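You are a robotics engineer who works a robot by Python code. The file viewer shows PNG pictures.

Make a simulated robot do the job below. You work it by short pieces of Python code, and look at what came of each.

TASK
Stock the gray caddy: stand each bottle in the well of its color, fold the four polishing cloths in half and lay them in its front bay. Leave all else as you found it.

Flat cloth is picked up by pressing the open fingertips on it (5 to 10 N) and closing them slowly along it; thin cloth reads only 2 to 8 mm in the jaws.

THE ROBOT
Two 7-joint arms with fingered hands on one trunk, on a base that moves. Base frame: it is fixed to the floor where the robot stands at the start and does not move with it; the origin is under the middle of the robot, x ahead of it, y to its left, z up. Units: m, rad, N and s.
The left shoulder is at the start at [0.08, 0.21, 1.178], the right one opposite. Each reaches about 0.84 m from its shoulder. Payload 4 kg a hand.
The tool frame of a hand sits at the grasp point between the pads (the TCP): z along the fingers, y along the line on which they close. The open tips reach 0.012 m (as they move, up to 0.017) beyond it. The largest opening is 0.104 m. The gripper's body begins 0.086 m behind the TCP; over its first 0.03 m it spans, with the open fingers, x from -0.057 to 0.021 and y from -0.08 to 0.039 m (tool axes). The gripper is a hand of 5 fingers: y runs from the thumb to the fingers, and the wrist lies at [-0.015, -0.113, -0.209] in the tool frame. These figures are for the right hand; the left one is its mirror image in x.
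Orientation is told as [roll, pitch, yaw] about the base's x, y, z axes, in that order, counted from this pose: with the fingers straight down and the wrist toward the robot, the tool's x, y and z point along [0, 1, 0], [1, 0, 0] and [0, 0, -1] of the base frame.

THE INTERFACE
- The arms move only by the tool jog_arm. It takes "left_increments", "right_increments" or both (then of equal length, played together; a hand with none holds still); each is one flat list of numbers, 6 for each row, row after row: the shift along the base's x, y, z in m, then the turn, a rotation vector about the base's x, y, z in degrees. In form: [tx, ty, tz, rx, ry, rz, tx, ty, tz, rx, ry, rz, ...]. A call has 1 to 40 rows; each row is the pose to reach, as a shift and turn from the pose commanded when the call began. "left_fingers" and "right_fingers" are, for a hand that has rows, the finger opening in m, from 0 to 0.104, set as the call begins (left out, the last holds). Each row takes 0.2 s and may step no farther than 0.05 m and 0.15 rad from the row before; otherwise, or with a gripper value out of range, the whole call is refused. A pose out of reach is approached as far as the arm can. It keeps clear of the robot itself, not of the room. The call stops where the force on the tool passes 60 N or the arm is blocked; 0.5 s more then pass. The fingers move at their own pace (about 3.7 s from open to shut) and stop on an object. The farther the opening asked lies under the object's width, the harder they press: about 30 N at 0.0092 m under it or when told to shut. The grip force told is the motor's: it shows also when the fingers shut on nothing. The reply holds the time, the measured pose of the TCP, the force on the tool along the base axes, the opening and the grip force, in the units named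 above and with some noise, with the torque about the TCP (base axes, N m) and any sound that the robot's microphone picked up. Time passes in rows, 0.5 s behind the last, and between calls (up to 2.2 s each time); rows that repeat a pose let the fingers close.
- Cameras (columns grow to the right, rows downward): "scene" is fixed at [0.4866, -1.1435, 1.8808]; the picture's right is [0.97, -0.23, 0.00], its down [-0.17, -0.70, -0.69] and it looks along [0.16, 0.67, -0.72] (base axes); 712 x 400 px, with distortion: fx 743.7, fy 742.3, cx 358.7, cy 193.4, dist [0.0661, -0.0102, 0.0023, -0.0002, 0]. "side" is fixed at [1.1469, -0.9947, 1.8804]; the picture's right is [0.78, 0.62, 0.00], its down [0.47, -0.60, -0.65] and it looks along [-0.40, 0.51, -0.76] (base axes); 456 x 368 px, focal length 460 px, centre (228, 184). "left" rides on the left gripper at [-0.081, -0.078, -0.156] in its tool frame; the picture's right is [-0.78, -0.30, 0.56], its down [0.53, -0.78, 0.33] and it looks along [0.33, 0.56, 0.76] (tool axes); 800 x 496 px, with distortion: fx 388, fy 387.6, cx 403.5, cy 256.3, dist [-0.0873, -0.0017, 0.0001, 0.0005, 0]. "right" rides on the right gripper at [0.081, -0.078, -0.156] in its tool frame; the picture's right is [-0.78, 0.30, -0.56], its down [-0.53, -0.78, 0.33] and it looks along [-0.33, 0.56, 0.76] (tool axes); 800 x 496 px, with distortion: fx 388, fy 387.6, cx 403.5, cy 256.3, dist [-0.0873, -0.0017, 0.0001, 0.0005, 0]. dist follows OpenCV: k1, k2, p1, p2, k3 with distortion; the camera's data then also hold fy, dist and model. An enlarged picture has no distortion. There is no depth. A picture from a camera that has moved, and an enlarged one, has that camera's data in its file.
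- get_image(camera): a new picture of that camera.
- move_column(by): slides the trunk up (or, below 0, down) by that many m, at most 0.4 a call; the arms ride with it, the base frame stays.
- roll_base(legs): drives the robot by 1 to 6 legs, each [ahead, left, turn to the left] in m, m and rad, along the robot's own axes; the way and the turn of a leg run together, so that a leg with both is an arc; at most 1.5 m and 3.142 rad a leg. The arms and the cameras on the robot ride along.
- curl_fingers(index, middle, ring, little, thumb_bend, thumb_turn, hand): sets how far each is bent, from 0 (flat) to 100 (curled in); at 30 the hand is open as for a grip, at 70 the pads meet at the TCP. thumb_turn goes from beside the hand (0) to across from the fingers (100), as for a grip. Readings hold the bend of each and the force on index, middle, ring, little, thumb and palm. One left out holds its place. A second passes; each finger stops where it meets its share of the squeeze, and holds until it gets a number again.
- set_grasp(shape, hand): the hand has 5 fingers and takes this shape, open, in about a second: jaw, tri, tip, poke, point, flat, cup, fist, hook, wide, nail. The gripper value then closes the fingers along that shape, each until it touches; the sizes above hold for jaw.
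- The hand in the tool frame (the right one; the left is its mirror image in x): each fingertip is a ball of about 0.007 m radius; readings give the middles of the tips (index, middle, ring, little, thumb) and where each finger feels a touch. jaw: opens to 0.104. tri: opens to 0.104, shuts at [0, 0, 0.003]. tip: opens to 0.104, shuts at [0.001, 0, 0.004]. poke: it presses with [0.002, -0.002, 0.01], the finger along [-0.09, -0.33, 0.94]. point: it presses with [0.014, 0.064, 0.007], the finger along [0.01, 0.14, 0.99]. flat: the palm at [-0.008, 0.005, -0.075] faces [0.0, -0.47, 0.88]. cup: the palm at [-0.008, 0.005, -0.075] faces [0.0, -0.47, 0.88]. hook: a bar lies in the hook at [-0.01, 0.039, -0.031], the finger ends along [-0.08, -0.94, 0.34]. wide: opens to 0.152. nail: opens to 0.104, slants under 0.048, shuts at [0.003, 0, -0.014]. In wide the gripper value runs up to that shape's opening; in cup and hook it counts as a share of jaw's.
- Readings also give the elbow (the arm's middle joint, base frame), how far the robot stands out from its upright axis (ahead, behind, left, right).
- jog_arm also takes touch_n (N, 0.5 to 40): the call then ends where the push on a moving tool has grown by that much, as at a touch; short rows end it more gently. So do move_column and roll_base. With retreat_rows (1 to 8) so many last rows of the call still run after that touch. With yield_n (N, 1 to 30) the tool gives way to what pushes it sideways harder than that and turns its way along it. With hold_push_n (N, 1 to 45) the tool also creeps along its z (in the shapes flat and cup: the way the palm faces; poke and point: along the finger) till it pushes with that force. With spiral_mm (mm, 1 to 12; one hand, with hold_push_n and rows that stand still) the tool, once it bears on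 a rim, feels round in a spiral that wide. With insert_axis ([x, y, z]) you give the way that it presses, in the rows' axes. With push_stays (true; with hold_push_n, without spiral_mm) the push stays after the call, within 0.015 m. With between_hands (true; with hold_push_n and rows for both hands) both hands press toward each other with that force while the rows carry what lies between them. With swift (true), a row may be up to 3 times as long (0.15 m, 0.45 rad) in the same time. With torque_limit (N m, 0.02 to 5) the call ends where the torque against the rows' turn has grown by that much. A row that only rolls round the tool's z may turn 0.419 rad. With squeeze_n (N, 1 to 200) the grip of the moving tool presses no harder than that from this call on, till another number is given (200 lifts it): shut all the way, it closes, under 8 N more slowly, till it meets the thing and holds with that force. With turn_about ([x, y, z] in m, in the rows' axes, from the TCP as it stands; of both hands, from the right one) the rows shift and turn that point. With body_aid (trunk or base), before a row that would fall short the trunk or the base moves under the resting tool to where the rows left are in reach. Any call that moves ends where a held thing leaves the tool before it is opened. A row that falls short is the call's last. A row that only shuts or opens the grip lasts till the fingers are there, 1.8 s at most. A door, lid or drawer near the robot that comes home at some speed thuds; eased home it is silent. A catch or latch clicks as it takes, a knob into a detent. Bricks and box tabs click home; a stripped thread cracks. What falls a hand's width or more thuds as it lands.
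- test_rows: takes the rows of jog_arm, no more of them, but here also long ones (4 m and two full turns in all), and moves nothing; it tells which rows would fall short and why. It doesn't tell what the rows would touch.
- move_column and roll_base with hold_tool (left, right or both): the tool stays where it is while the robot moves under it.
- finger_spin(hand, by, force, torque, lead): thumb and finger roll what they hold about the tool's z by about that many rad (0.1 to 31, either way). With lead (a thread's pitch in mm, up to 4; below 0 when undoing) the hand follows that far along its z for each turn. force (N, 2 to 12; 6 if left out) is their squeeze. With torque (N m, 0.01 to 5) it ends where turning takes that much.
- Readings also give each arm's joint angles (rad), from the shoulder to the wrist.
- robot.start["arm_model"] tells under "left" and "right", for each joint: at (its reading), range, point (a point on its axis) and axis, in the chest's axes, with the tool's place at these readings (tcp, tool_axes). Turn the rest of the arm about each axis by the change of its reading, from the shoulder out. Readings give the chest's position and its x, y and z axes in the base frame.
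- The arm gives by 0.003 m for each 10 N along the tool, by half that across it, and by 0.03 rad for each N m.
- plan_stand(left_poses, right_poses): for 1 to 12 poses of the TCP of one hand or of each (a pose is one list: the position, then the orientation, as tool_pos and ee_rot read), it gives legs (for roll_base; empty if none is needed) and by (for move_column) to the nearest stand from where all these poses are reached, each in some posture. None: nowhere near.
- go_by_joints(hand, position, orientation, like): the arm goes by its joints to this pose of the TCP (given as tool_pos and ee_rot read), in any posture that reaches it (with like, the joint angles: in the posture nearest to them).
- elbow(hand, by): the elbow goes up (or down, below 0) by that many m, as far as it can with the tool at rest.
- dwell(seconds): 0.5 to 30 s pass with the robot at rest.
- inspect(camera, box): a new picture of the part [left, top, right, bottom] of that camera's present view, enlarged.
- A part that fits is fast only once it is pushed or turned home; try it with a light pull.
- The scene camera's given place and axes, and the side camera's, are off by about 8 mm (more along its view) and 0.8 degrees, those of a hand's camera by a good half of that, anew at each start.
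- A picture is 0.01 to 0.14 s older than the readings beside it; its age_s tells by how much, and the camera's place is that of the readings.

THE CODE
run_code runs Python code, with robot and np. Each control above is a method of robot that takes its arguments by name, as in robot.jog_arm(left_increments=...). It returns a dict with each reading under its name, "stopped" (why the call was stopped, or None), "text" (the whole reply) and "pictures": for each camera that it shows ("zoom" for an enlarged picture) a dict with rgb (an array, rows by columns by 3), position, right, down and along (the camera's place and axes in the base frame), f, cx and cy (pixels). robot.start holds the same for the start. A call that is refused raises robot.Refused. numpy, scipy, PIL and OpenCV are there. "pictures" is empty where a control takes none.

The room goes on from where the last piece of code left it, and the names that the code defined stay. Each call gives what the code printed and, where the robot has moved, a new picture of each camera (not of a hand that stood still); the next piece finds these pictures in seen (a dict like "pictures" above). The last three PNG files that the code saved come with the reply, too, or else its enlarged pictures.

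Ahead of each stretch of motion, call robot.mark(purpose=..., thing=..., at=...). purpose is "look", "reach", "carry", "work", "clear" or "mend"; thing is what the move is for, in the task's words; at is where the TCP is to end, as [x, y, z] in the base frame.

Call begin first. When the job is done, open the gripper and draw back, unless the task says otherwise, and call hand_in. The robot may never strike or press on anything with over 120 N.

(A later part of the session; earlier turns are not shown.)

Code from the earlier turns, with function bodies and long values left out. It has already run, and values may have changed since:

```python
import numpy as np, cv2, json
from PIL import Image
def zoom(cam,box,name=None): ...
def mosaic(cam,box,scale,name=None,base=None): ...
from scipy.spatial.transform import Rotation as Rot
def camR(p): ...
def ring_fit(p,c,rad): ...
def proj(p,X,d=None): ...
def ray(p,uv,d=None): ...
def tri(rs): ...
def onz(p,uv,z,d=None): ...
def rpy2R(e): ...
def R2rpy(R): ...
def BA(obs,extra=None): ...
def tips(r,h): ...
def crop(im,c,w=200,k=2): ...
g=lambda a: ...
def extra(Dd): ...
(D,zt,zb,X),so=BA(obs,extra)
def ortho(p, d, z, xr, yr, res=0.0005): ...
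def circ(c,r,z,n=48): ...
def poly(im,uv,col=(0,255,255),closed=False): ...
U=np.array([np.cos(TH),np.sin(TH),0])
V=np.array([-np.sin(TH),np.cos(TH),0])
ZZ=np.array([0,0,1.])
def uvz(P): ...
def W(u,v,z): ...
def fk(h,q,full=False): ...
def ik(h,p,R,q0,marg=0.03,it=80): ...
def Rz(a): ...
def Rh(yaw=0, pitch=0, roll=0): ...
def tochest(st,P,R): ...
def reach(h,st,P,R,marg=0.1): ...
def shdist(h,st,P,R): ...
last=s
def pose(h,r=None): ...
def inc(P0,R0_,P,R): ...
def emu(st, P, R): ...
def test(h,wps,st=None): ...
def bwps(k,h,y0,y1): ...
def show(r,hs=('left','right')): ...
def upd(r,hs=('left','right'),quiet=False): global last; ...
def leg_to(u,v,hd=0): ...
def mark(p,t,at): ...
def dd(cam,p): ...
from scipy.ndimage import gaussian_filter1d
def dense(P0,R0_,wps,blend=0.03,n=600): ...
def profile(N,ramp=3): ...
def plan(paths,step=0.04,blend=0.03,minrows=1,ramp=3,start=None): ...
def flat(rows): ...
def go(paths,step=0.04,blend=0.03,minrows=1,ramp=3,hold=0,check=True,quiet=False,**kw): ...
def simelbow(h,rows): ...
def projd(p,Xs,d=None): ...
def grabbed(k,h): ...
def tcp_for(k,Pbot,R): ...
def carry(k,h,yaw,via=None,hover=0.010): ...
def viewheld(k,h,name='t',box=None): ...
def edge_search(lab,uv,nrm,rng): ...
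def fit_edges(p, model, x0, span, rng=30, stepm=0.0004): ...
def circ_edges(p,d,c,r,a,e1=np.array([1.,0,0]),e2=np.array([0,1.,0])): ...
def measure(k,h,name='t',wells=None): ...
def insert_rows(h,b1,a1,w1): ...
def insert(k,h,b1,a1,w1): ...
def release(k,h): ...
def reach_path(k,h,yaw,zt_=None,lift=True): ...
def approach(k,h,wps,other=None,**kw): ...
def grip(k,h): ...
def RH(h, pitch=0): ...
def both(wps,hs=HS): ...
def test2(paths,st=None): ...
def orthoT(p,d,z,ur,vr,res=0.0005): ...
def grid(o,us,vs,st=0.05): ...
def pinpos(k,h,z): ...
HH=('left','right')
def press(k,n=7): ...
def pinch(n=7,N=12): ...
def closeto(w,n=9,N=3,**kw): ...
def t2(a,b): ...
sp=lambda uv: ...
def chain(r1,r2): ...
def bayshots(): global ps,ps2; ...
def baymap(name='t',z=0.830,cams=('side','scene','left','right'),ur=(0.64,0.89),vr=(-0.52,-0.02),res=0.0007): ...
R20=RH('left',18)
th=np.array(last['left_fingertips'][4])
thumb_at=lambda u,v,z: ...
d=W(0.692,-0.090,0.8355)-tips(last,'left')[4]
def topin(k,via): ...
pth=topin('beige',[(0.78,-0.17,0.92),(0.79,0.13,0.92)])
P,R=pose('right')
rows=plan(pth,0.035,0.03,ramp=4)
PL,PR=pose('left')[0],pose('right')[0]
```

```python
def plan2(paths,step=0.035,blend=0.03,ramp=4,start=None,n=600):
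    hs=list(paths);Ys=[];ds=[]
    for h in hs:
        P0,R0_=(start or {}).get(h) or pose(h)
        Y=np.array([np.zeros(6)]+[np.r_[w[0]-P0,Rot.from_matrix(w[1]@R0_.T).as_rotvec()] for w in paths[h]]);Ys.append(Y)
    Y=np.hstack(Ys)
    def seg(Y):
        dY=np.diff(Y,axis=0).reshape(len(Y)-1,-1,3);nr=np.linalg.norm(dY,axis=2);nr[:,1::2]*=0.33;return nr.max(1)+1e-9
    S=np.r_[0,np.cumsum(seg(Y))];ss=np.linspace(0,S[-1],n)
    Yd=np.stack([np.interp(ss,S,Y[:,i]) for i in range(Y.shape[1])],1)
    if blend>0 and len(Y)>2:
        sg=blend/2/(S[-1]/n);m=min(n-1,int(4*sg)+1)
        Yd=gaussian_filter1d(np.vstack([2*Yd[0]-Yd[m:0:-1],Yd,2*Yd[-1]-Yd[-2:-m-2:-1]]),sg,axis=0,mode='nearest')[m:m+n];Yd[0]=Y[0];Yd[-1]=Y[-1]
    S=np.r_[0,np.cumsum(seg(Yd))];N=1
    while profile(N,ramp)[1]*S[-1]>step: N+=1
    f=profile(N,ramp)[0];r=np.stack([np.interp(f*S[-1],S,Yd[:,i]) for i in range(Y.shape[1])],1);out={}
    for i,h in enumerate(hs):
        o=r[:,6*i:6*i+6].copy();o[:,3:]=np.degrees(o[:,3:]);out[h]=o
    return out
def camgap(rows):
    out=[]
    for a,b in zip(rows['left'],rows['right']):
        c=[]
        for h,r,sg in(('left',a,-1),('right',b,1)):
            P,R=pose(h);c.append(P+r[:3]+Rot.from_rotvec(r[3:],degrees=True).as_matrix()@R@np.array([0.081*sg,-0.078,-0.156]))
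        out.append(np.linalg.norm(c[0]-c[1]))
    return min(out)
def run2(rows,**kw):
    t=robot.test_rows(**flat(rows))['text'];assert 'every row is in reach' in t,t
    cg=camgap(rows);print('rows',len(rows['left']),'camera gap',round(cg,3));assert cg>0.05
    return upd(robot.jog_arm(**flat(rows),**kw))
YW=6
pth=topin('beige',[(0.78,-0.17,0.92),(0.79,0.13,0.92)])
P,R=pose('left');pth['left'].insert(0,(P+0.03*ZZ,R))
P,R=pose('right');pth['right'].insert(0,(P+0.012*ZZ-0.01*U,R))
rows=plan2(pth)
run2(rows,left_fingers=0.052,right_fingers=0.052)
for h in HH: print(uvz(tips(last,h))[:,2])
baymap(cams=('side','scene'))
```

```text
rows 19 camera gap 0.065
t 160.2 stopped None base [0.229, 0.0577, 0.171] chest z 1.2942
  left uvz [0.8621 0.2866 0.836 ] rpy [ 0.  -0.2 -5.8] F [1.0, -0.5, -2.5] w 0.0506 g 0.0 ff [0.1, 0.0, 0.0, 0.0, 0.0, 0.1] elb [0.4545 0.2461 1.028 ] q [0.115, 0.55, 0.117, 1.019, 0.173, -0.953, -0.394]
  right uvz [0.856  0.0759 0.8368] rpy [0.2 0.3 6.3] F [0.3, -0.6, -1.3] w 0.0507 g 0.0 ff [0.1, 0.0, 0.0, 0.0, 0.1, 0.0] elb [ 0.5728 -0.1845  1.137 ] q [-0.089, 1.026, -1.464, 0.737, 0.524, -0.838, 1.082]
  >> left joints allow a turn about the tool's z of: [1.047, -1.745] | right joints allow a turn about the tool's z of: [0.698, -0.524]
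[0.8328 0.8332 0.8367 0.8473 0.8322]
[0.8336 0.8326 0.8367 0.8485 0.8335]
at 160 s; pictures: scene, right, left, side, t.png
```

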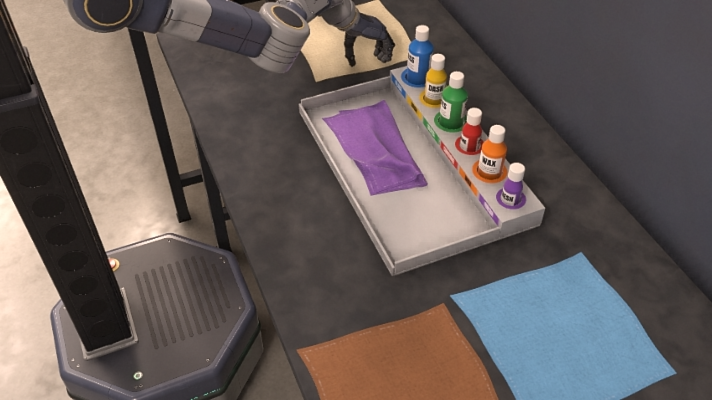

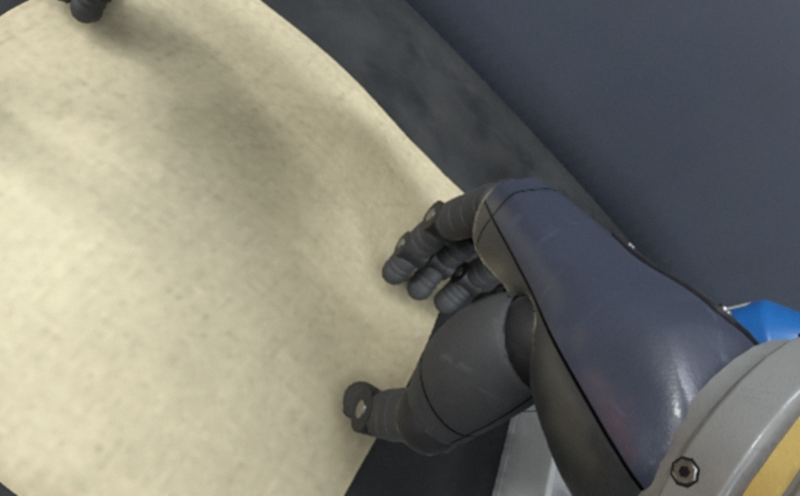

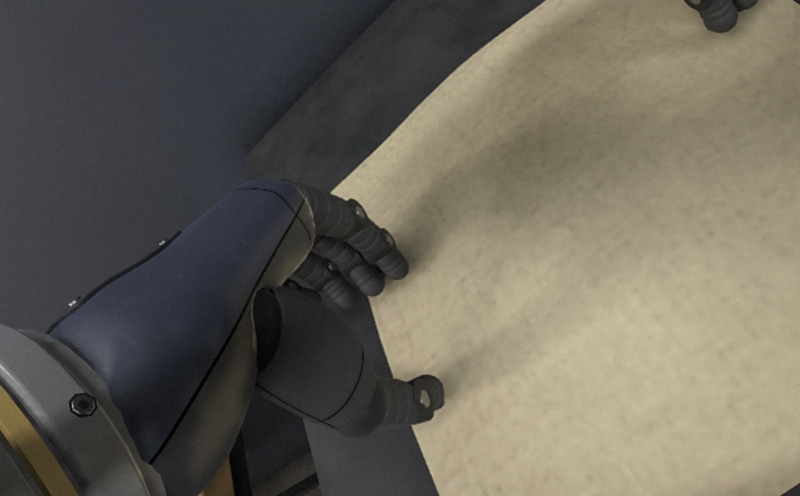

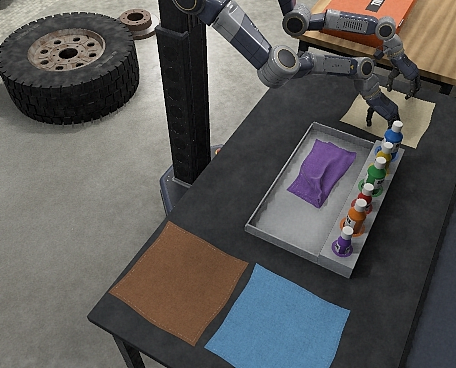

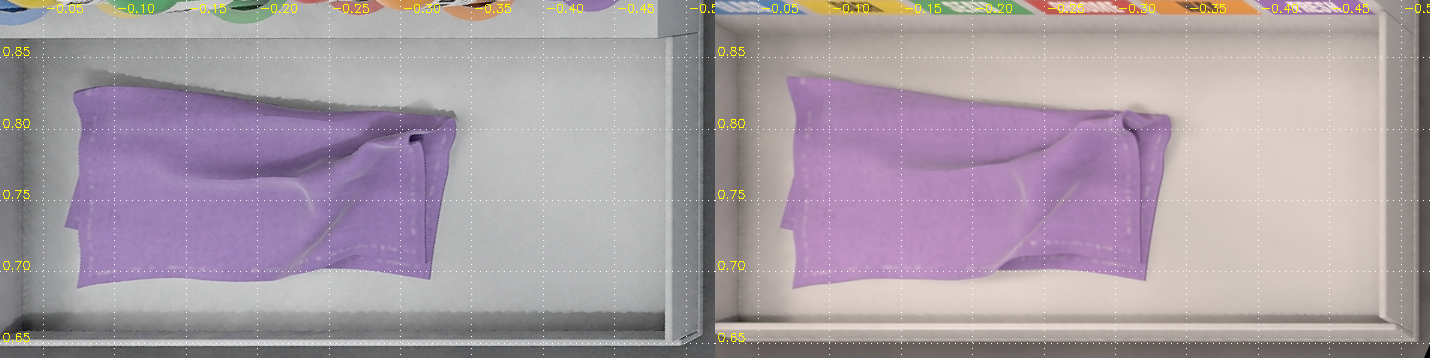

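```python
mark('mend','purple polishing cloth',W(0.721,-0.092,0.839))
def RR(pitch,yaw=3): return Rot.from_rotvec(-V*np.radians(pitch)).as_matrix()@Rh(yaw)
P,R=pose('right')
go({'right':[(P+0.035*ZZ,R),(W(0.79,0.04,0.905),RR(0)),(W(0.725,-0.085,0.90),RR(1)),(W(0.721,-0.092,0.8425),RR(1))]},step=0.03,blend=0.025,right_fingers=0.035)
upd(robot.jog_arm(right_increments=[0]*6*7,hold_push_n=8),('right',))
print(uvz(tips(last,'right')),last['right_moment'])
pr=zoom('right',[250,220,520,470],'t')
```

```text
t 163.8 stopped None base [0.229, 0.0577, 0.171] chest z 1.2939
  right uvz [ 0.7211 -0.0923  0.842 ] rpy [-0.1 -1.3  2.7] F [2.2, 0.0, 0.9] w 0.0344 g 0.1 ff [0.0, 0.0, 0.0, 0.0, 0.1, 0.1] elb [ 0.461 -0.373  1.106] q [0.829, 0.869, -1.93, 1.63, 0.175, -1.028, 1.236]
  >> right joints allow a turn about the tool's z of: [2.618, -0.873]
t 165.7 stopped None base [0.229, 0.0577, 0.171] chest z 1.2939
  right uvz [ 0.7211 -0.0917  0.8393] rpy [ 0.  -1.2  2.7] F [1.6, -0.6, 9.1] w 0.0352 g 0.1 ff [0.0, 0.1, 0.0, 0.0, 0.0, 0.1] elb [ 0.4613 -0.371   1.105 ] q [0.826, 0.864, -1.929, 1.618, 0.176, -1.019, 1.232]
  >> right joints allow a turn about the tool's z of: [2.618, -0.873]
[[ 0.7459 -0.0845  0.8373]
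 [ 0.7473 -0.1012  0.8362]
 [ 0.7484 -0.1171  0.8387]
 [ 0.7496 -0.1341  0.8514]
 [ 0.6968 -0.0929  0.836 ]] [-0.01, 0.51, 0.32]
at 166 s; pictures: scene, right, side, t.png
```

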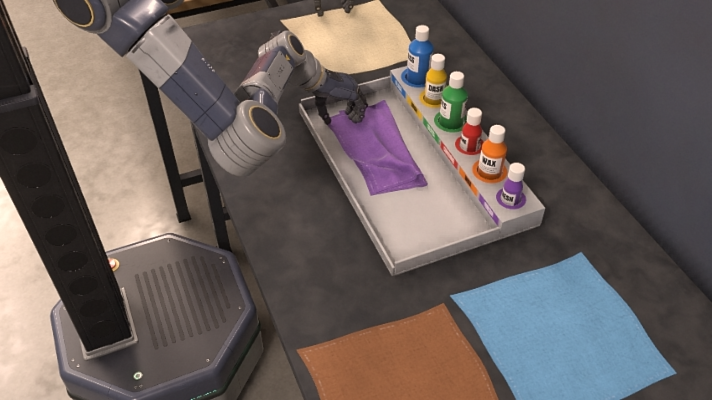

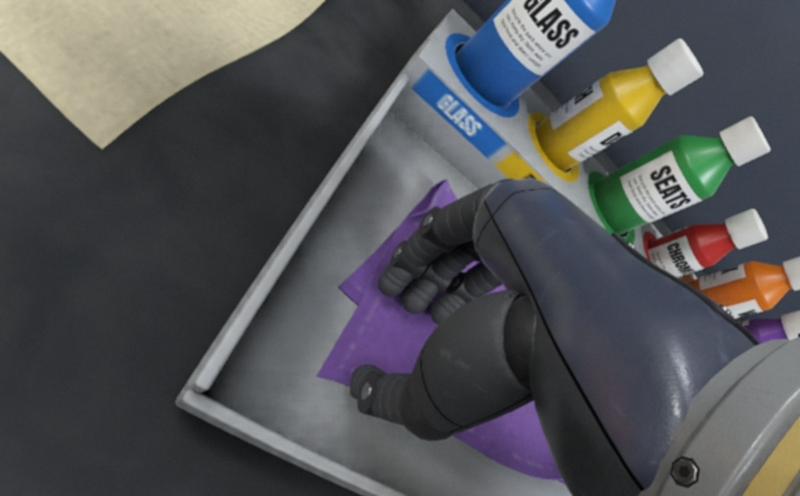

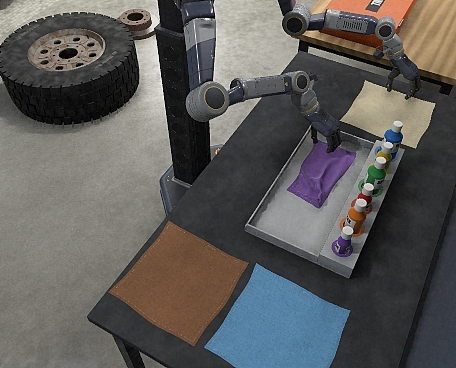

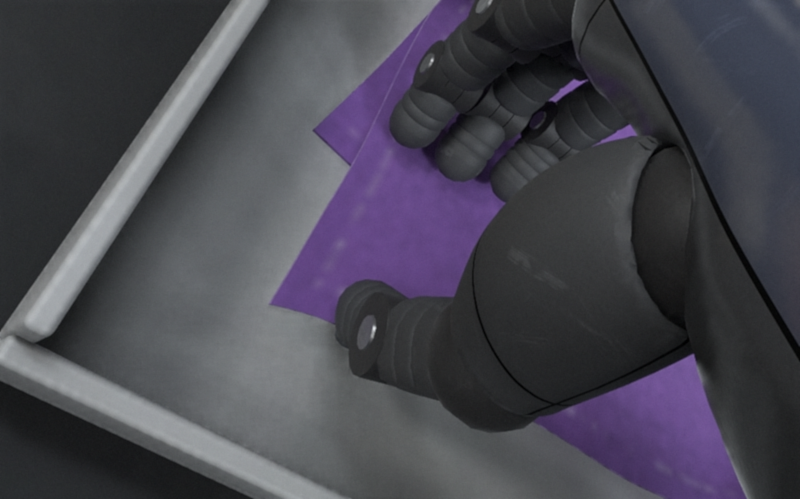

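```python
upd(robot.jog_arm(**flat({'right':np.array([np.r_[0,0,0,V*1.0]]*2)}),hold_push_n=9),('right',))
upd(robot.jog_arm(right_increments=[0]*6*4,right_fingers=0.0,hold_push_n=9,squeeze_n=25),('right',))
print(uvz(tips(last,'right')),last['right_fingertips'])
pr=zoom('right',[250,220,520,470],'t')
ps=zoom('side',[280,110,370,185]);Image.fromarray(g(ps['rgb'])).resize((912,736)).save('t3.png')
```

```text
t 166.6 stopped None base [0.229, 0.0577, 0.171] chest z 1.2939
  right uvz [ 0.7221 -0.0919  0.8388] rpy [-0.2 -0.6  2.9] F [1.3, 0.3, 6.1] w 0.0363 g 0.1 ff [0.0, 0.0, 0.0, 0.0, 0.0, 0.1] elb [ 0.4633 -0.3714  1.106 ] q [0.817, 0.869, -1.922, 1.611, 0.195, -1.021, 1.22]
  >> right joints allow a turn about the tool's z of: [2.618, -0.873]
t 169.2 stopped None base [0.229, 0.0577, 0.171] chest z 1.2939
  right uvz [ 0.7222 -0.091   0.8391] rpy [-0.3 -0.6  2.9] F [-0.2, 1.3, 8.1] w 0.0 g 25.3 ff [0.1, 0.0, 0.0, 0.0, 0.0, 0.0] elb [ 0.4635 -0.3704  1.105 ] q [0.813, 0.867, -1.918, 1.609, 0.195, -1.023, 1.22]
  >> right joints allow a turn about the tool's z of: [2.618, -0.873]
[[ 0.723  -0.0861  0.8368]
 [ 0.7259 -0.103   0.8355]
 [ 0.7239 -0.1187  0.8389]
 [ 0.7256 -0.1339  0.8521]
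 [ 0.7154 -0.094   0.8361]] [[0.0048, 0.0011, 0.0023], [-0.0122, 0.0031, 0.0037], [-0.0278, 0.0003, 0.0003], [-0.0431, 0.0013, -0.0128], [-0.0027, -0.007, 0.0029]]
at 170 s; pictures: scene, right, side, t.png, t3.png
```

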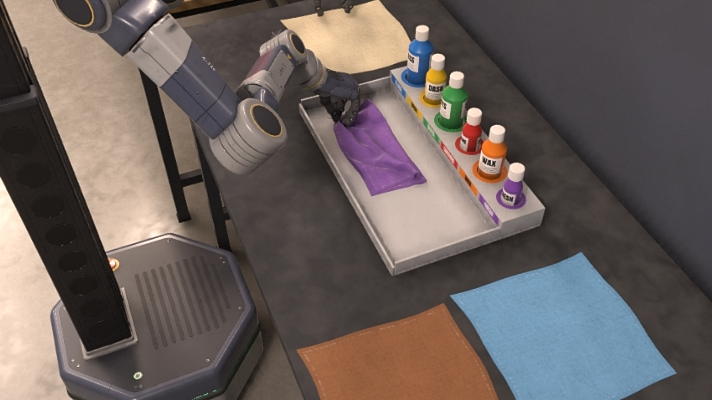

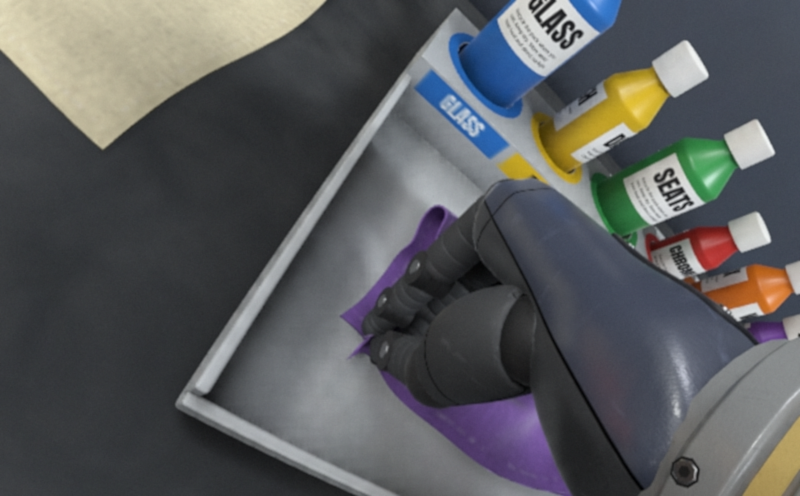

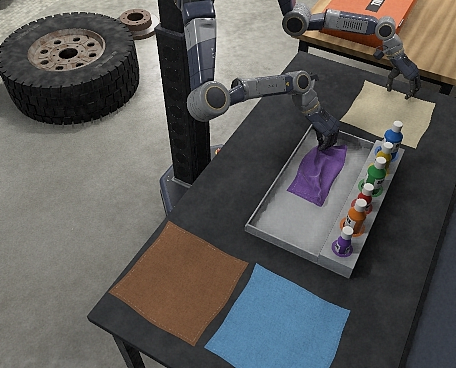

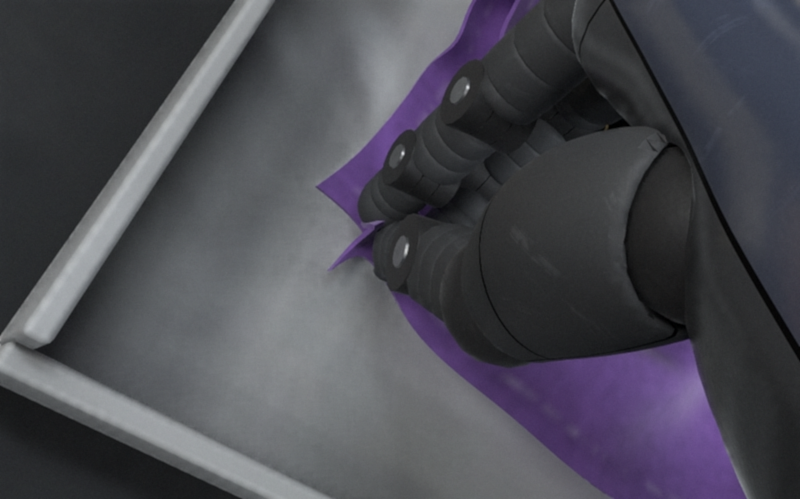

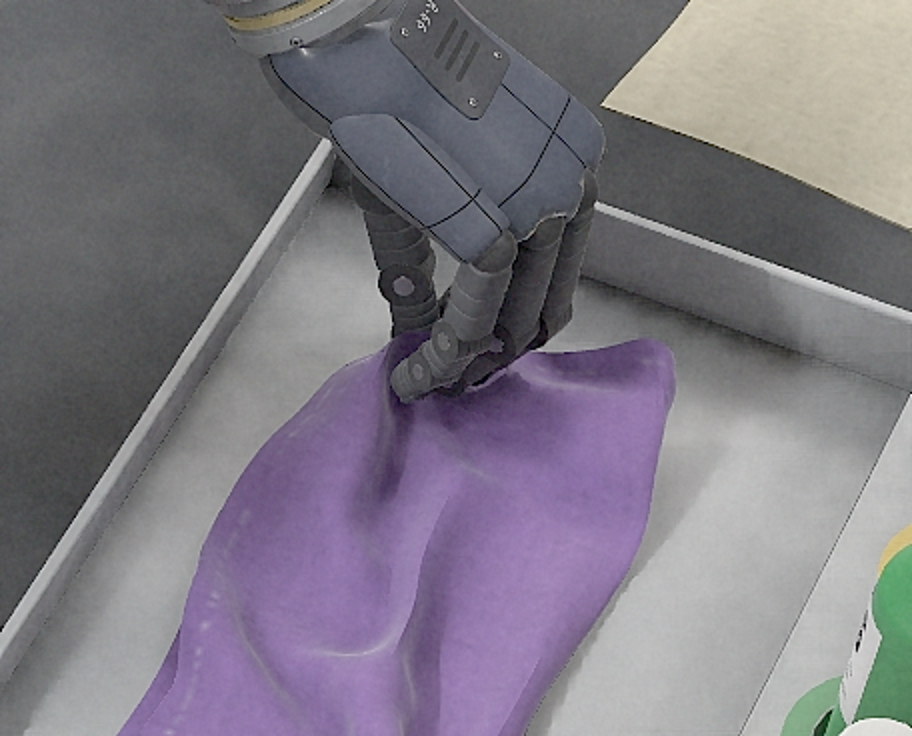

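```python
upd(robot.jog_arm(**flat({'right':np.array([np.r_[-a*U,0,0,0] for a in (0.004,0.009,0.014,0.018)])}),hold_push_n=5),('right',))
wp=[(W(0.711,-0.091,0.868),RR(4)),(W(0.74,-0.092,0.902),RR(10)),(W(0.79,-0.094,0.922),RR(17)),(W(0.825,-0.095,0.913),RR(20))]
go({'right':wp},step=0.018,blend=0.02,ramp=2)
pr=zoom('right',[250,150,560,470],'t')
ps=zoom('side',[270,100,380,215]);Image.fromarray(g(ps['rgb'])).resize((912,736)).save('t3.png')
ps2=zoom('scene',[300,60,460,210]);Image.fromarray(g(ps2['rgb'])).resize((1424,796)).save('t2.png')
```

```text
t 173.3 stopped None base [0.229, 0.0577, 0.171] chest z 1.2939
  right uvz [ 0.7045 -0.0924  0.8393] rpy [-0.4 -0.7  2.9] F [2.5, 0.8, 6.1] w 0.0 g 24.9 ff [0.1, 0.0, 0.0, 0.0, 0.0, 0.0] elb [ 0.4515 -0.3755  1.101 ] q [0.867, 0.848, -1.965, 1.669, 0.152, -1.052, 1.237]
  >> right joints allow a turn about the tool's z of: [2.443, -0.873]
t 175.8 stopped None base [0.229, 0.0577, 0.171] chest z 1.2942
  right uvz [ 0.8235 -0.0941  0.9099] rpy [ -0.7 -19.5   3.1] F [0.0, -0.2, -1.2] w 0.0 g 24.8 ff [0.0, 0.0, 0.0, 0.1, 0.0, 0.0] elb [ 0.4797 -0.3639  1.113 ] q [0.745, 0.906, -1.775, 1.538, -0.068, -0.904, 1.312]
  >> right joints allow a turn about the tool's z of: [2.618, -6.109]
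at 176 s; pictures: scene, right, side, t.png, t3.png, t2.png
```

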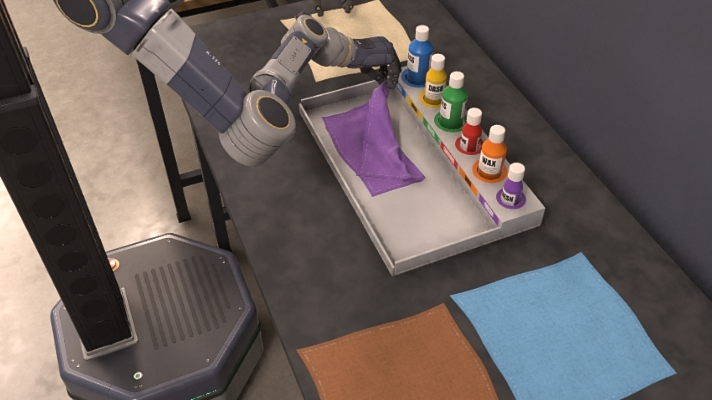

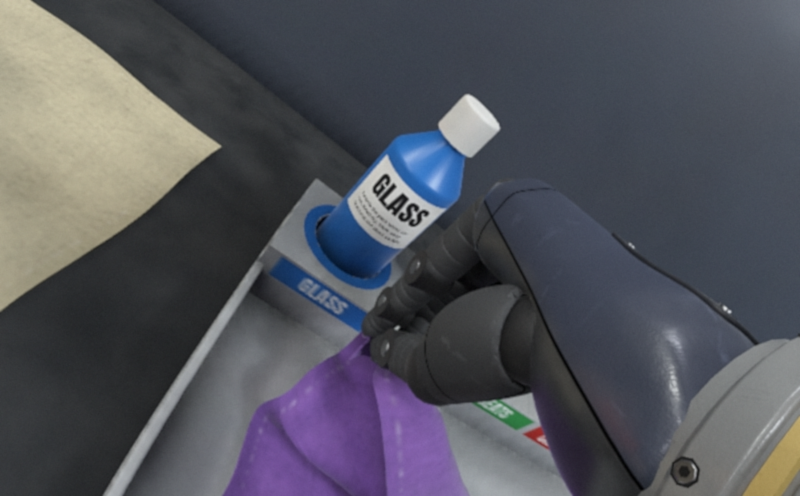

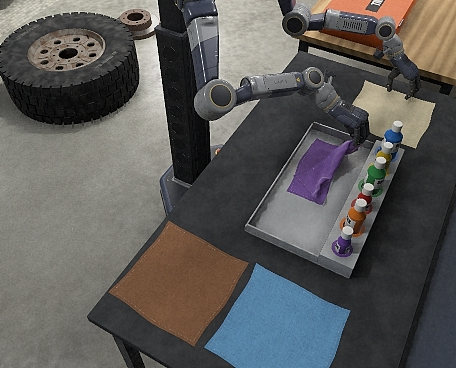

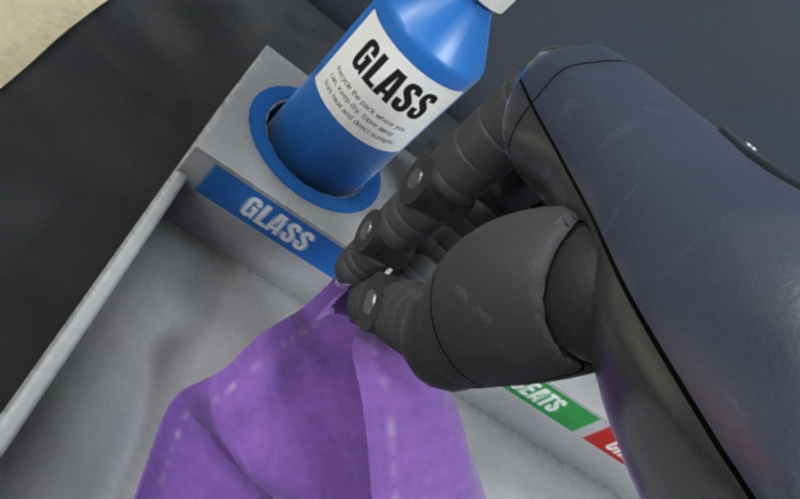

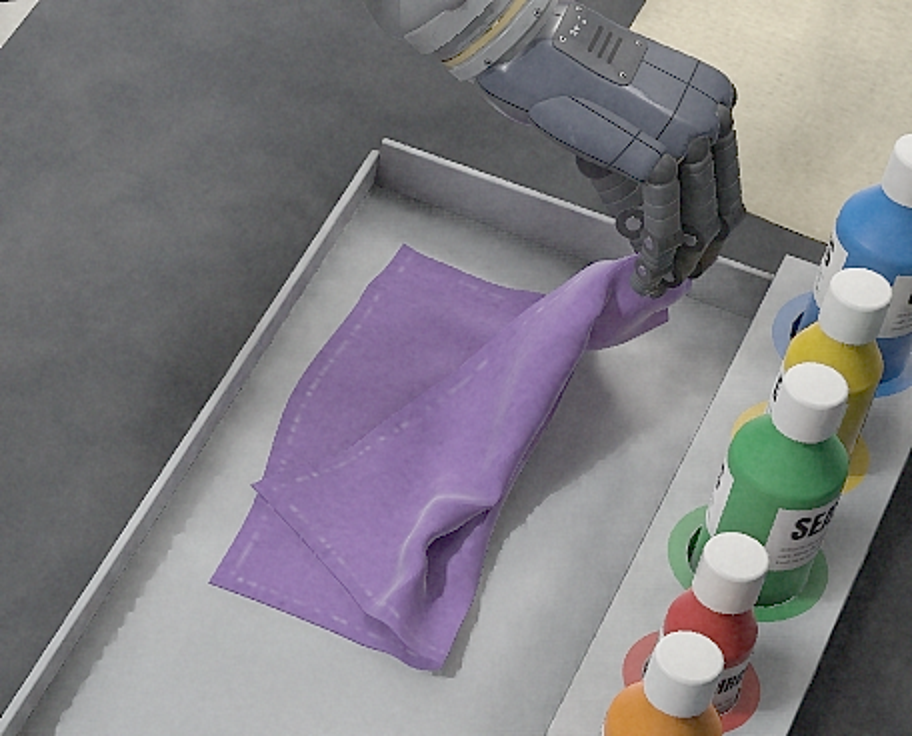

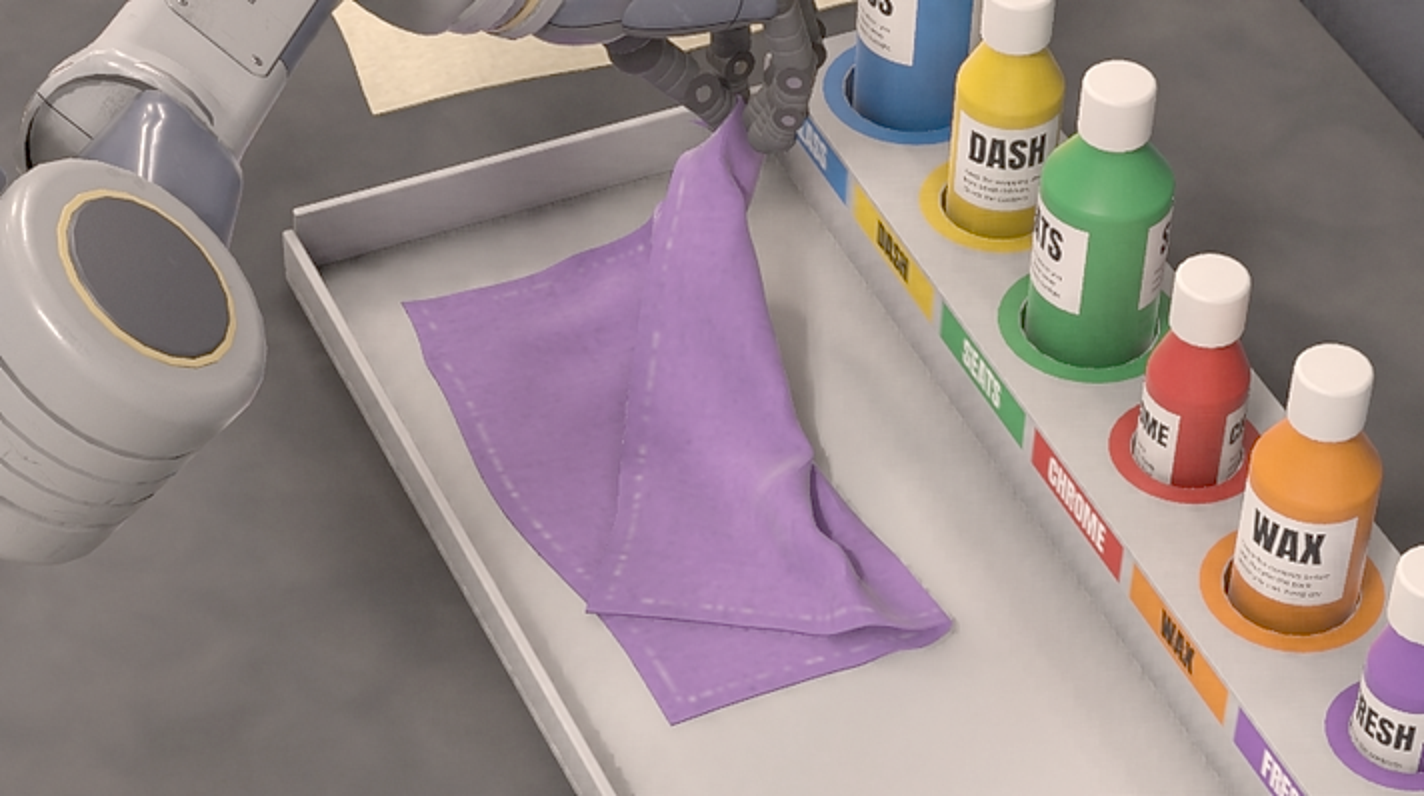

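```python
for n,uv in dict(botL=(403,244),foldL=(668,320),topR=(251,486),botR=(209,582),foldR=(440,669)).items(): print(n,uvz(onz(ps,(np.array(uv)+0.5)/2-0.5,0.829,D['side'])))
baymap(cams=('side','scene'))
```

```text
botL [ 0.6895 -0.0691  0.829 ]
foldL [ 0.8263 -0.0557  0.829 ]
topR [ 0.6892 -0.2592  0.829 ]
botR [ 0.6964 -0.3232  0.829 ]
foldR [ 0.8091 -0.3189  0.829 ]
at 176 s; pictures: t.png
```

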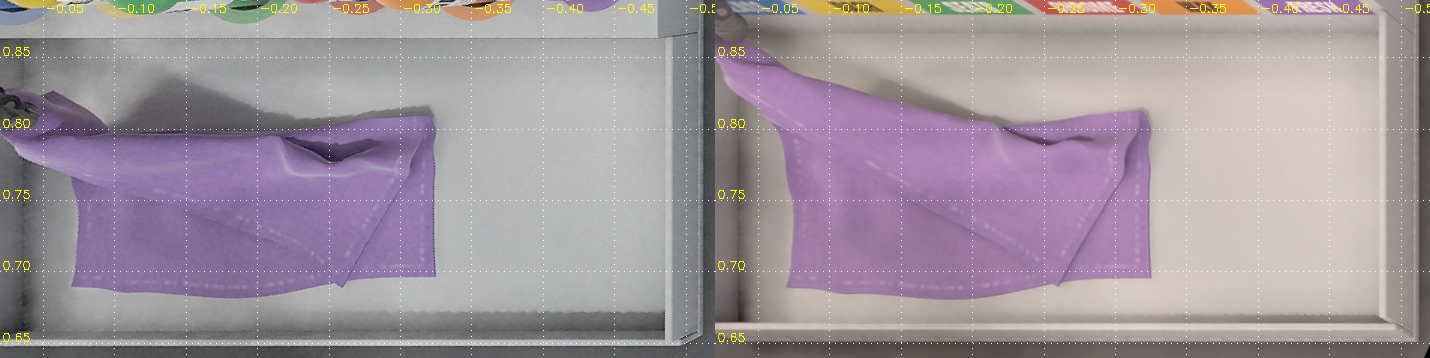

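```python
wp=[(W(0.824,-0.097,0.897),RR(20)),(W(0.80,-0.100,0.895),RR(18)),(W(0.768,-0.102,0.880),RR(12)),(W(0.745,-0.100,0.858),RR(6))]
go({'right':wp},step=0.014,blend=0.012,ramp=2)
baymap(cams=('side','scene'))
ps2=zoom('scene',[300,60,460,210]);Image.fromarray(g(ps2['rgb'])).resize((1424,796)).save('t2.png')
```

```text
t 178.2 stopped None base [0.229, 0.0577, 0.171] chest z 1.2942
  right uvz [ 0.7444 -0.1005  0.858 ] rpy [-0.3 -6.   2.9] F [0.6, 0.5, 0.0] w 0.0 g 25.1 ff [0.0, 0.0, 0.0, 0.0, 0.1, 0.0] elb [ 0.4574 -0.3765  1.107 ] q [0.85, 0.874, -1.906, 1.628, 0.112, -0.99, 1.234]
  >> right joints allow a turn about the tool's z of: [2.618, -1.047]
at 178 s; pictures: scene, right, side, t.png, t2.png
```

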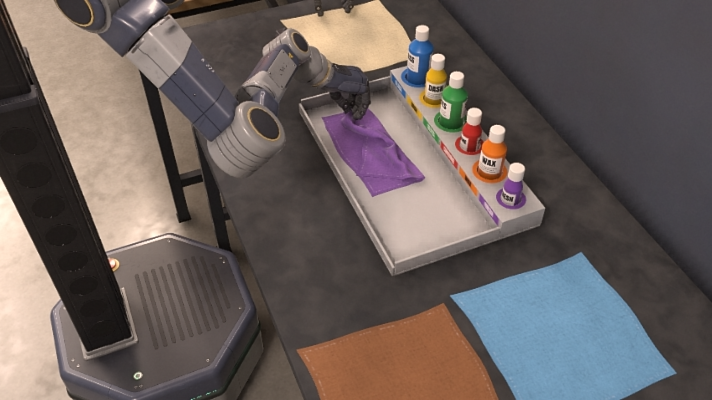

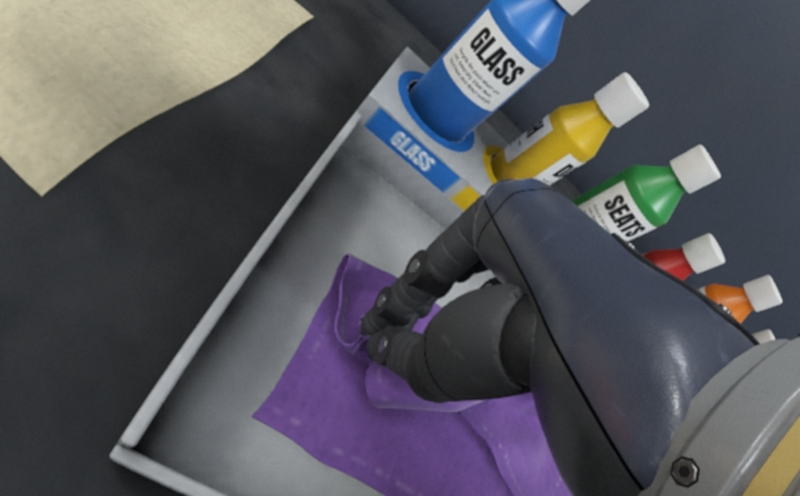

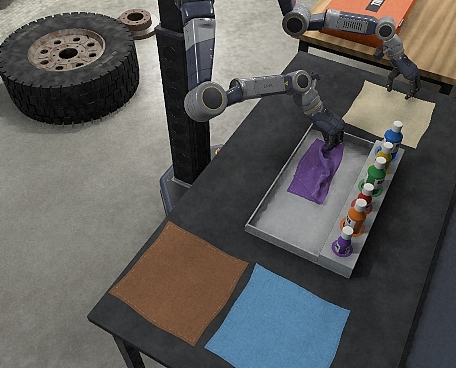

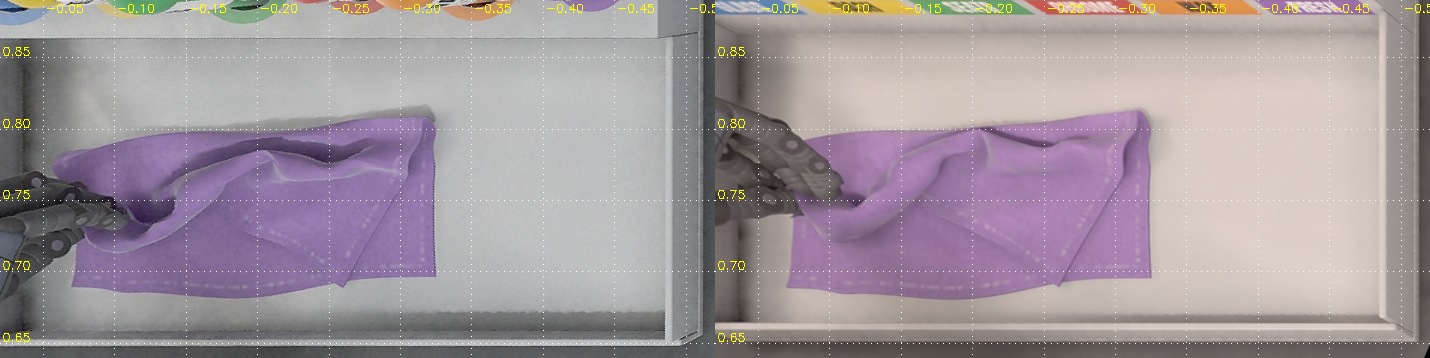

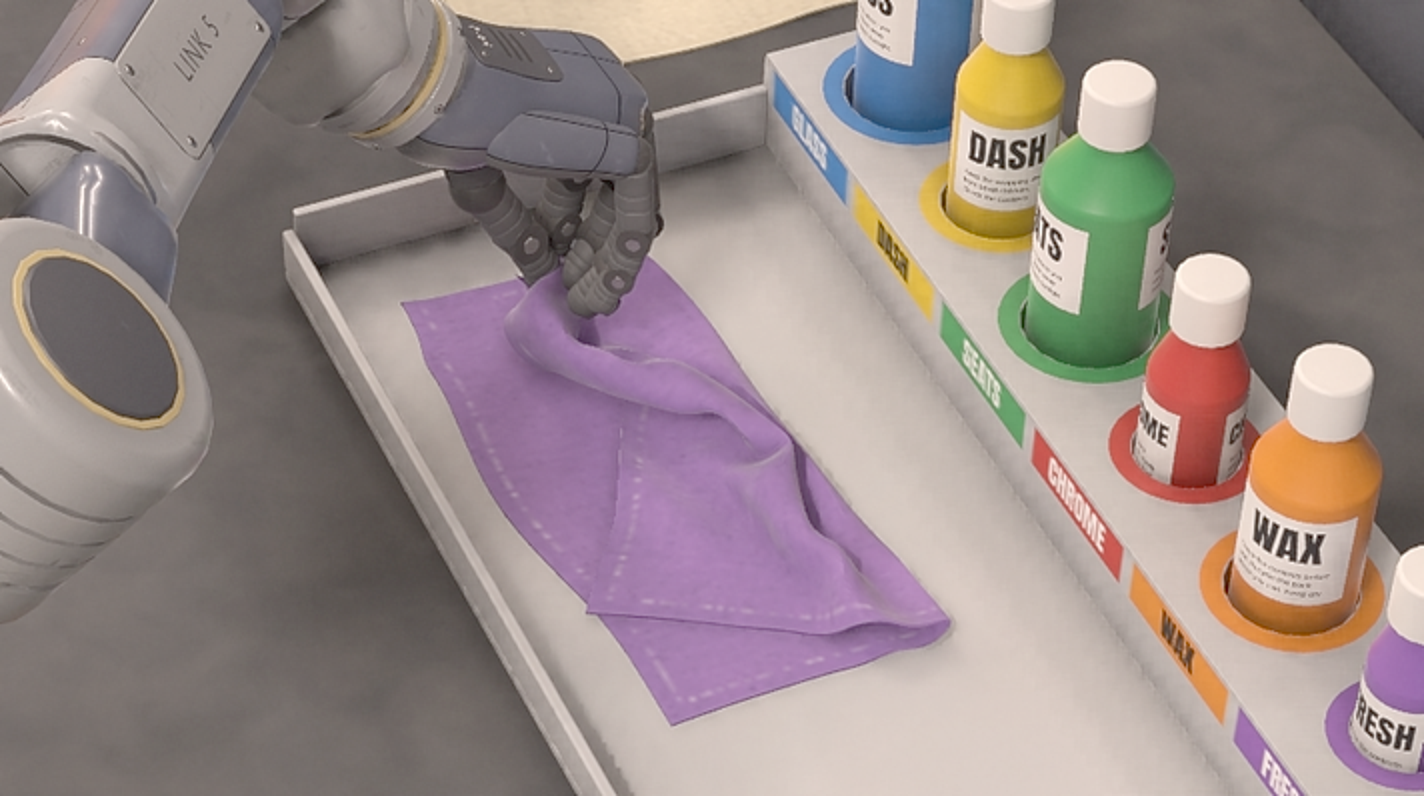

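```python
mark('mend','purple polishing cloth',W(0.728,-0.306,0.838))
go({'right':[(W(0.775,-0.098,0.872),RR(6)),(W(0.805,-0.095,0.866),RR(8))]},step=0.022,ramp=2,quiet=True)
upd(robot.jog_arm(right_increments=[0]*6,right_fingers=0.035),quiet=True)
PL,RL=pose('left');PR,RRr=pose('right')
ZL,ZR=W(0.718,-0.092,0.8415),W(0.728,-0.306,0.8415)
pth={'left':[(PL+0.03*ZZ,RL),(W(0.80,0.20,0.905),RH('left')),(W(0.725,-0.085,0.90),RH('left')),(ZL,RH('left'))],
     'right':[(PR+0.03*ZZ,RRr),(W(0.78,-0.16,0.905),RH('right')),(W(0.732,-0.305,0.895),RH('right')),(ZR,RH('right'))]}
run2(plan2(pth,0.032,0.025),left_fingers=0.035)
baymap()
for h in HH: print(uvz(tips(last,h)))
```

```text
rows 19 camera gap 0.07
t 185.6 stopped None base [0.229, 0.0577, 0.171] chest z 1.2936
  left uvz [ 0.7178 -0.091   0.8414] rpy [-0.   0.2 -6. ] F [0.0, -2.7, -0.8] w 0.0355 g 0.1 ff [0.0, 0.0, 0.0, 0.0, 0.0, 0.1] elb [0.4107 0.1641 1.017 ] q [-0.656, 0.464, -0.218, 1.168, -0.363, -1.159, 0.834]
  right uvz [ 0.7278 -0.3061  0.842 ] rpy [ 0.3 -0.2  5.9] F [0.4, 0.3, 0.7] w 0.0357 g 0.1 ff [0.1, 0.2, 0.0, 0.1, 0.0, 0.0] elb [ 0.3719 -0.4598  1.177 ] q [1.311, 1.14, -2.049, 1.511, 0.733, -0.517, 0.593]
  >> left joints allow a turn about the tool's z of: [2.094, -1.222] | right joints allow a turn about the tool's z of: [3.142, -0.175]
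[[ 0.7424 -0.0997  0.8374]
 [ 0.7415 -0.0826  0.8374]
 [ 0.7459 -0.0657  0.8419]
 [ 0.7493 -0.0504  0.853 ]
 [ 0.6931 -0.0887  0.8382]]
[[ 0.7524 -0.2966  0.8387]
 [ 0.7538 -0.3143  0.8381]
 [ 0.7563 -0.3313  0.8424]
 [ 0.7594 -0.3464  0.8539]
 [ 0.7025 -0.3091  0.8386]]
at 186 s; pictures: scene, right, left, side, t.png
```

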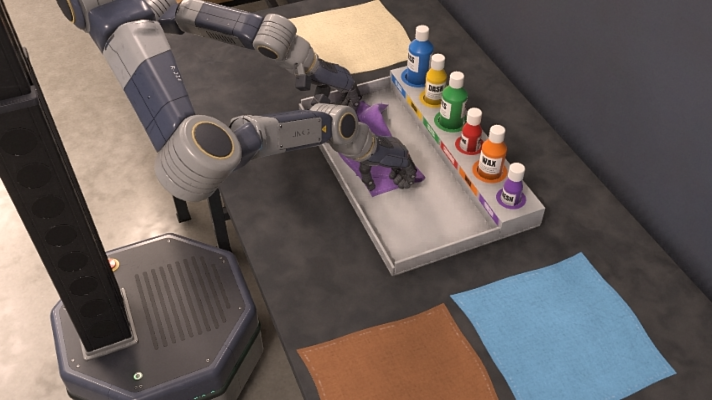

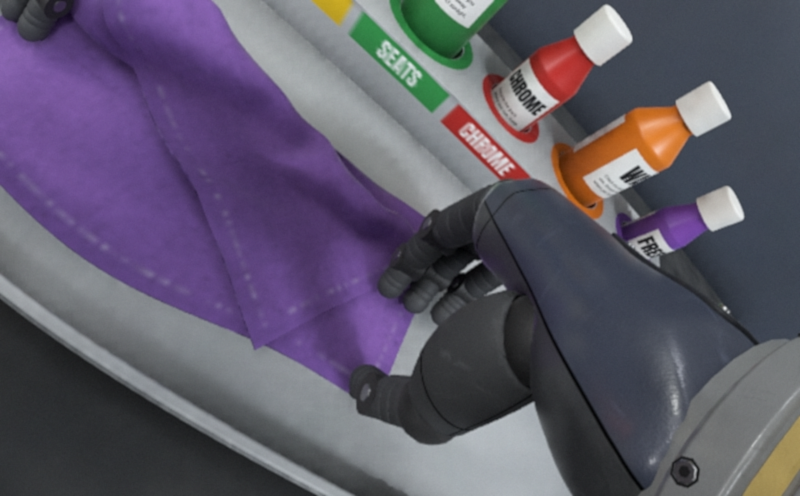

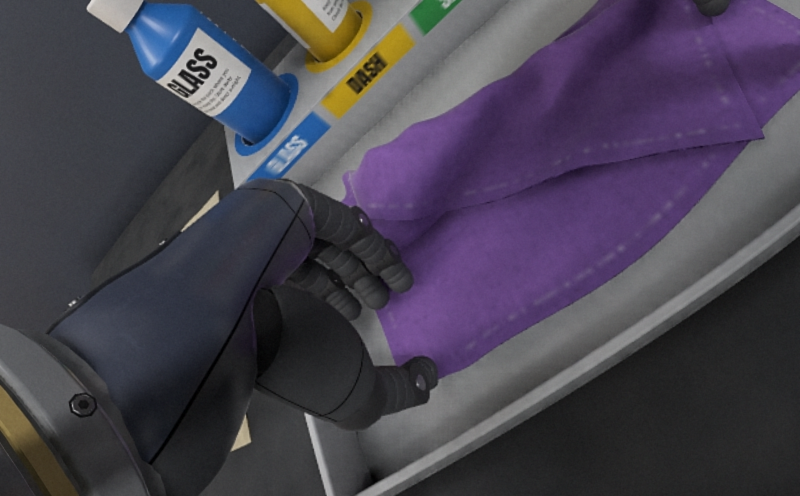

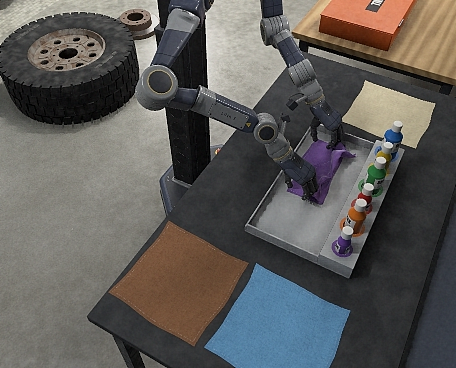

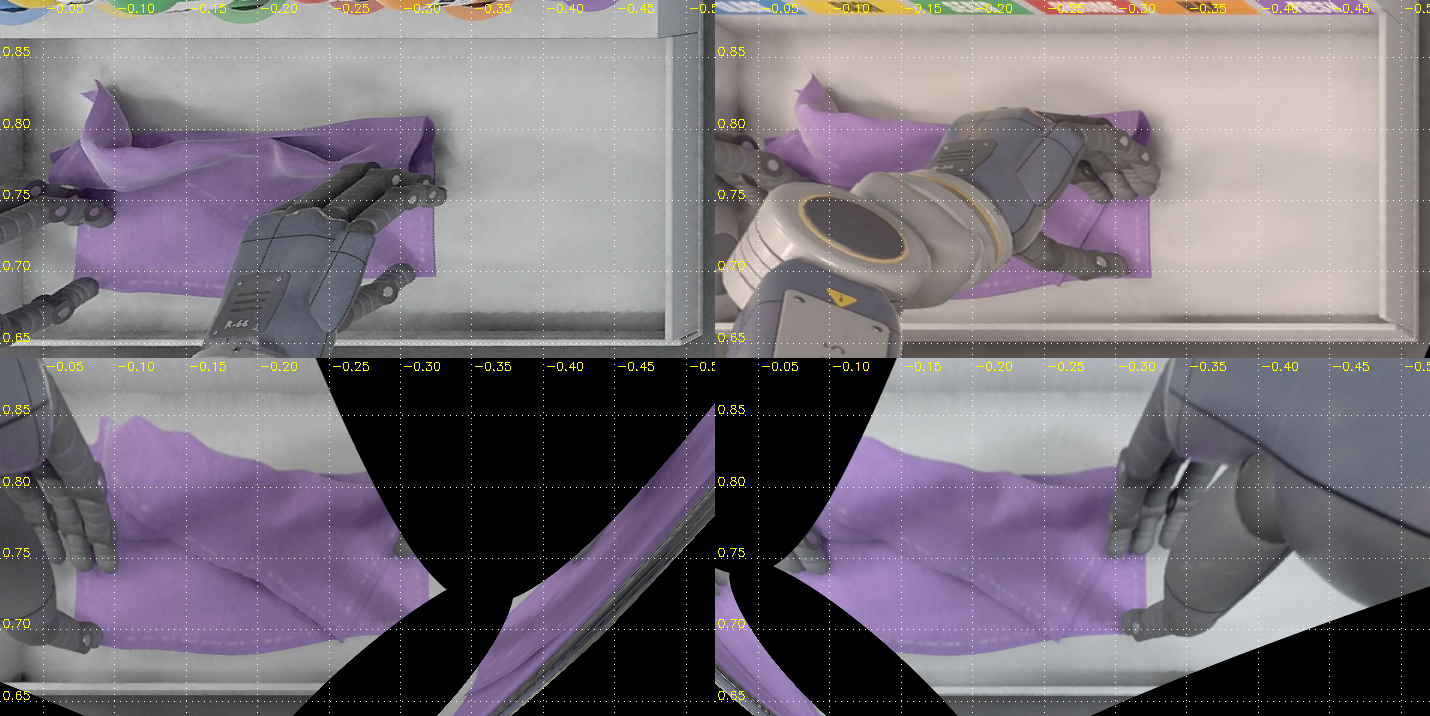

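```python
rows={'left':np.array([np.r_[0.001*U,0,0,0]]*8),'right':np.array([np.r_[-0.005*V,0,0,0]]*8)}
upd(robot.jog_arm(**flat(rows),hold_push_n=9))
closeto(0.0,n=9,N=4,squeeze_n=25)
pl=zoom('left',[300,220,560,400]);pr=zoom('right',[260,240,520,420])
Image.fromarray(np.vstack([g(pl['rgb']),g(pr['rgb'])])).save('t.png')
pl=zoom('left',[600,0,800,124]);pr=zoom('right',[0,0,200,124])
Image.fromarray(np.vstack([g(pl['rgb']),g(pr['rgb'])])).save('t2.png')
```

```text
t 187.4 stopped None base [0.229, 0.0577, 0.171] chest z 1.2937
  left uvz [ 0.7204 -0.0926  0.8388] rpy [-0.2 -0.1 -6.2] F [-1.1, -1.4, 9.3] w 0.033 g 0.0 ff [0.0, 0.0, 0.1, 0.0, 0.4, 0.0] elb [0.4126 0.1628 1.018 ] q [-0.656, 0.475, -0.218, 1.14, -0.365, -1.138, 0.841]
  right uvz [ 0.7283 -0.3099  0.8389] rpy [ 0.3 -0.1  5.9] F [-0.4, 1.5, 8.9] w 0.0334 g 0.1 ff [0.0, 0.1, 0.0, 0.0, 0.0, 0.0] elb [ 0.375  -0.4593  1.178 ] q [1.3, 1.145, -2.056, 1.484, 0.761, -0.496, 0.574]
  >> left joints allow a turn about the tool's z of: [2.094, -1.222] | right joints allow a turn about the tool's z of: [3.142, -0.175]
t 190.5 stopped None base [0.229, 0.0577, 0.171] chest z 1.2938
  left uvz [ 0.7194 -0.0934  0.8393] rpy [-0.4 -0.3 -6.3] F [0.0, -1.9, 9.7] w 0.0 g 25.2 ff [0.1, 0.0, 0.0, 0.0, 0.1, 0.0] elb [0.4116 0.1629 1.018 ] q [-0.658, 0.471, -0.218, 1.143, -0.365, -1.134, 0.843]
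  right uvz [ 0.7279 -0.3104  0.8385] rpy [ 0.  -0.3  6. ] F [-0.8, 1.0, 8.8] w 0.0 g 24.5 ff [0.0, 0.0, 0.0, 0.1, 0.0, 0.0] elb [ 0.373 -0.459  1.176] q [1.304, 1.138, -2.054, 1.485, 0.747, -0.499, 0.576]
  >> left joints allow a turn about the tool's z of: [2.094, -1.222] | right joints allow a turn about the tool's z of: [3.142, -0.175]
[0.03, -1.63, 9.16] [0.12, 0.08, -0.01] [[-0.0084, 0.0041, 0.0049], [0.0119, 0.0004, 0.0018], [0.0272, -0.0005, 0.0001], [0.0417, 0.002, -0.012], [-0.0003, -0.008, 0.003]]
[-0.82, 0.71, 8.12] [0.08, 0.11, 0.07] [[0.0055, 0.003, 0.004], [-0.0132, -0.0011, 0.0046], [-0.0282, -0.0006, 0.0019], [-0.0429, 0.0022, -0.0115], [-0.0001, -0.0077, 0.0032]]
at 191 s; pictures: scene, right, left, side, t.png, t2.png
```

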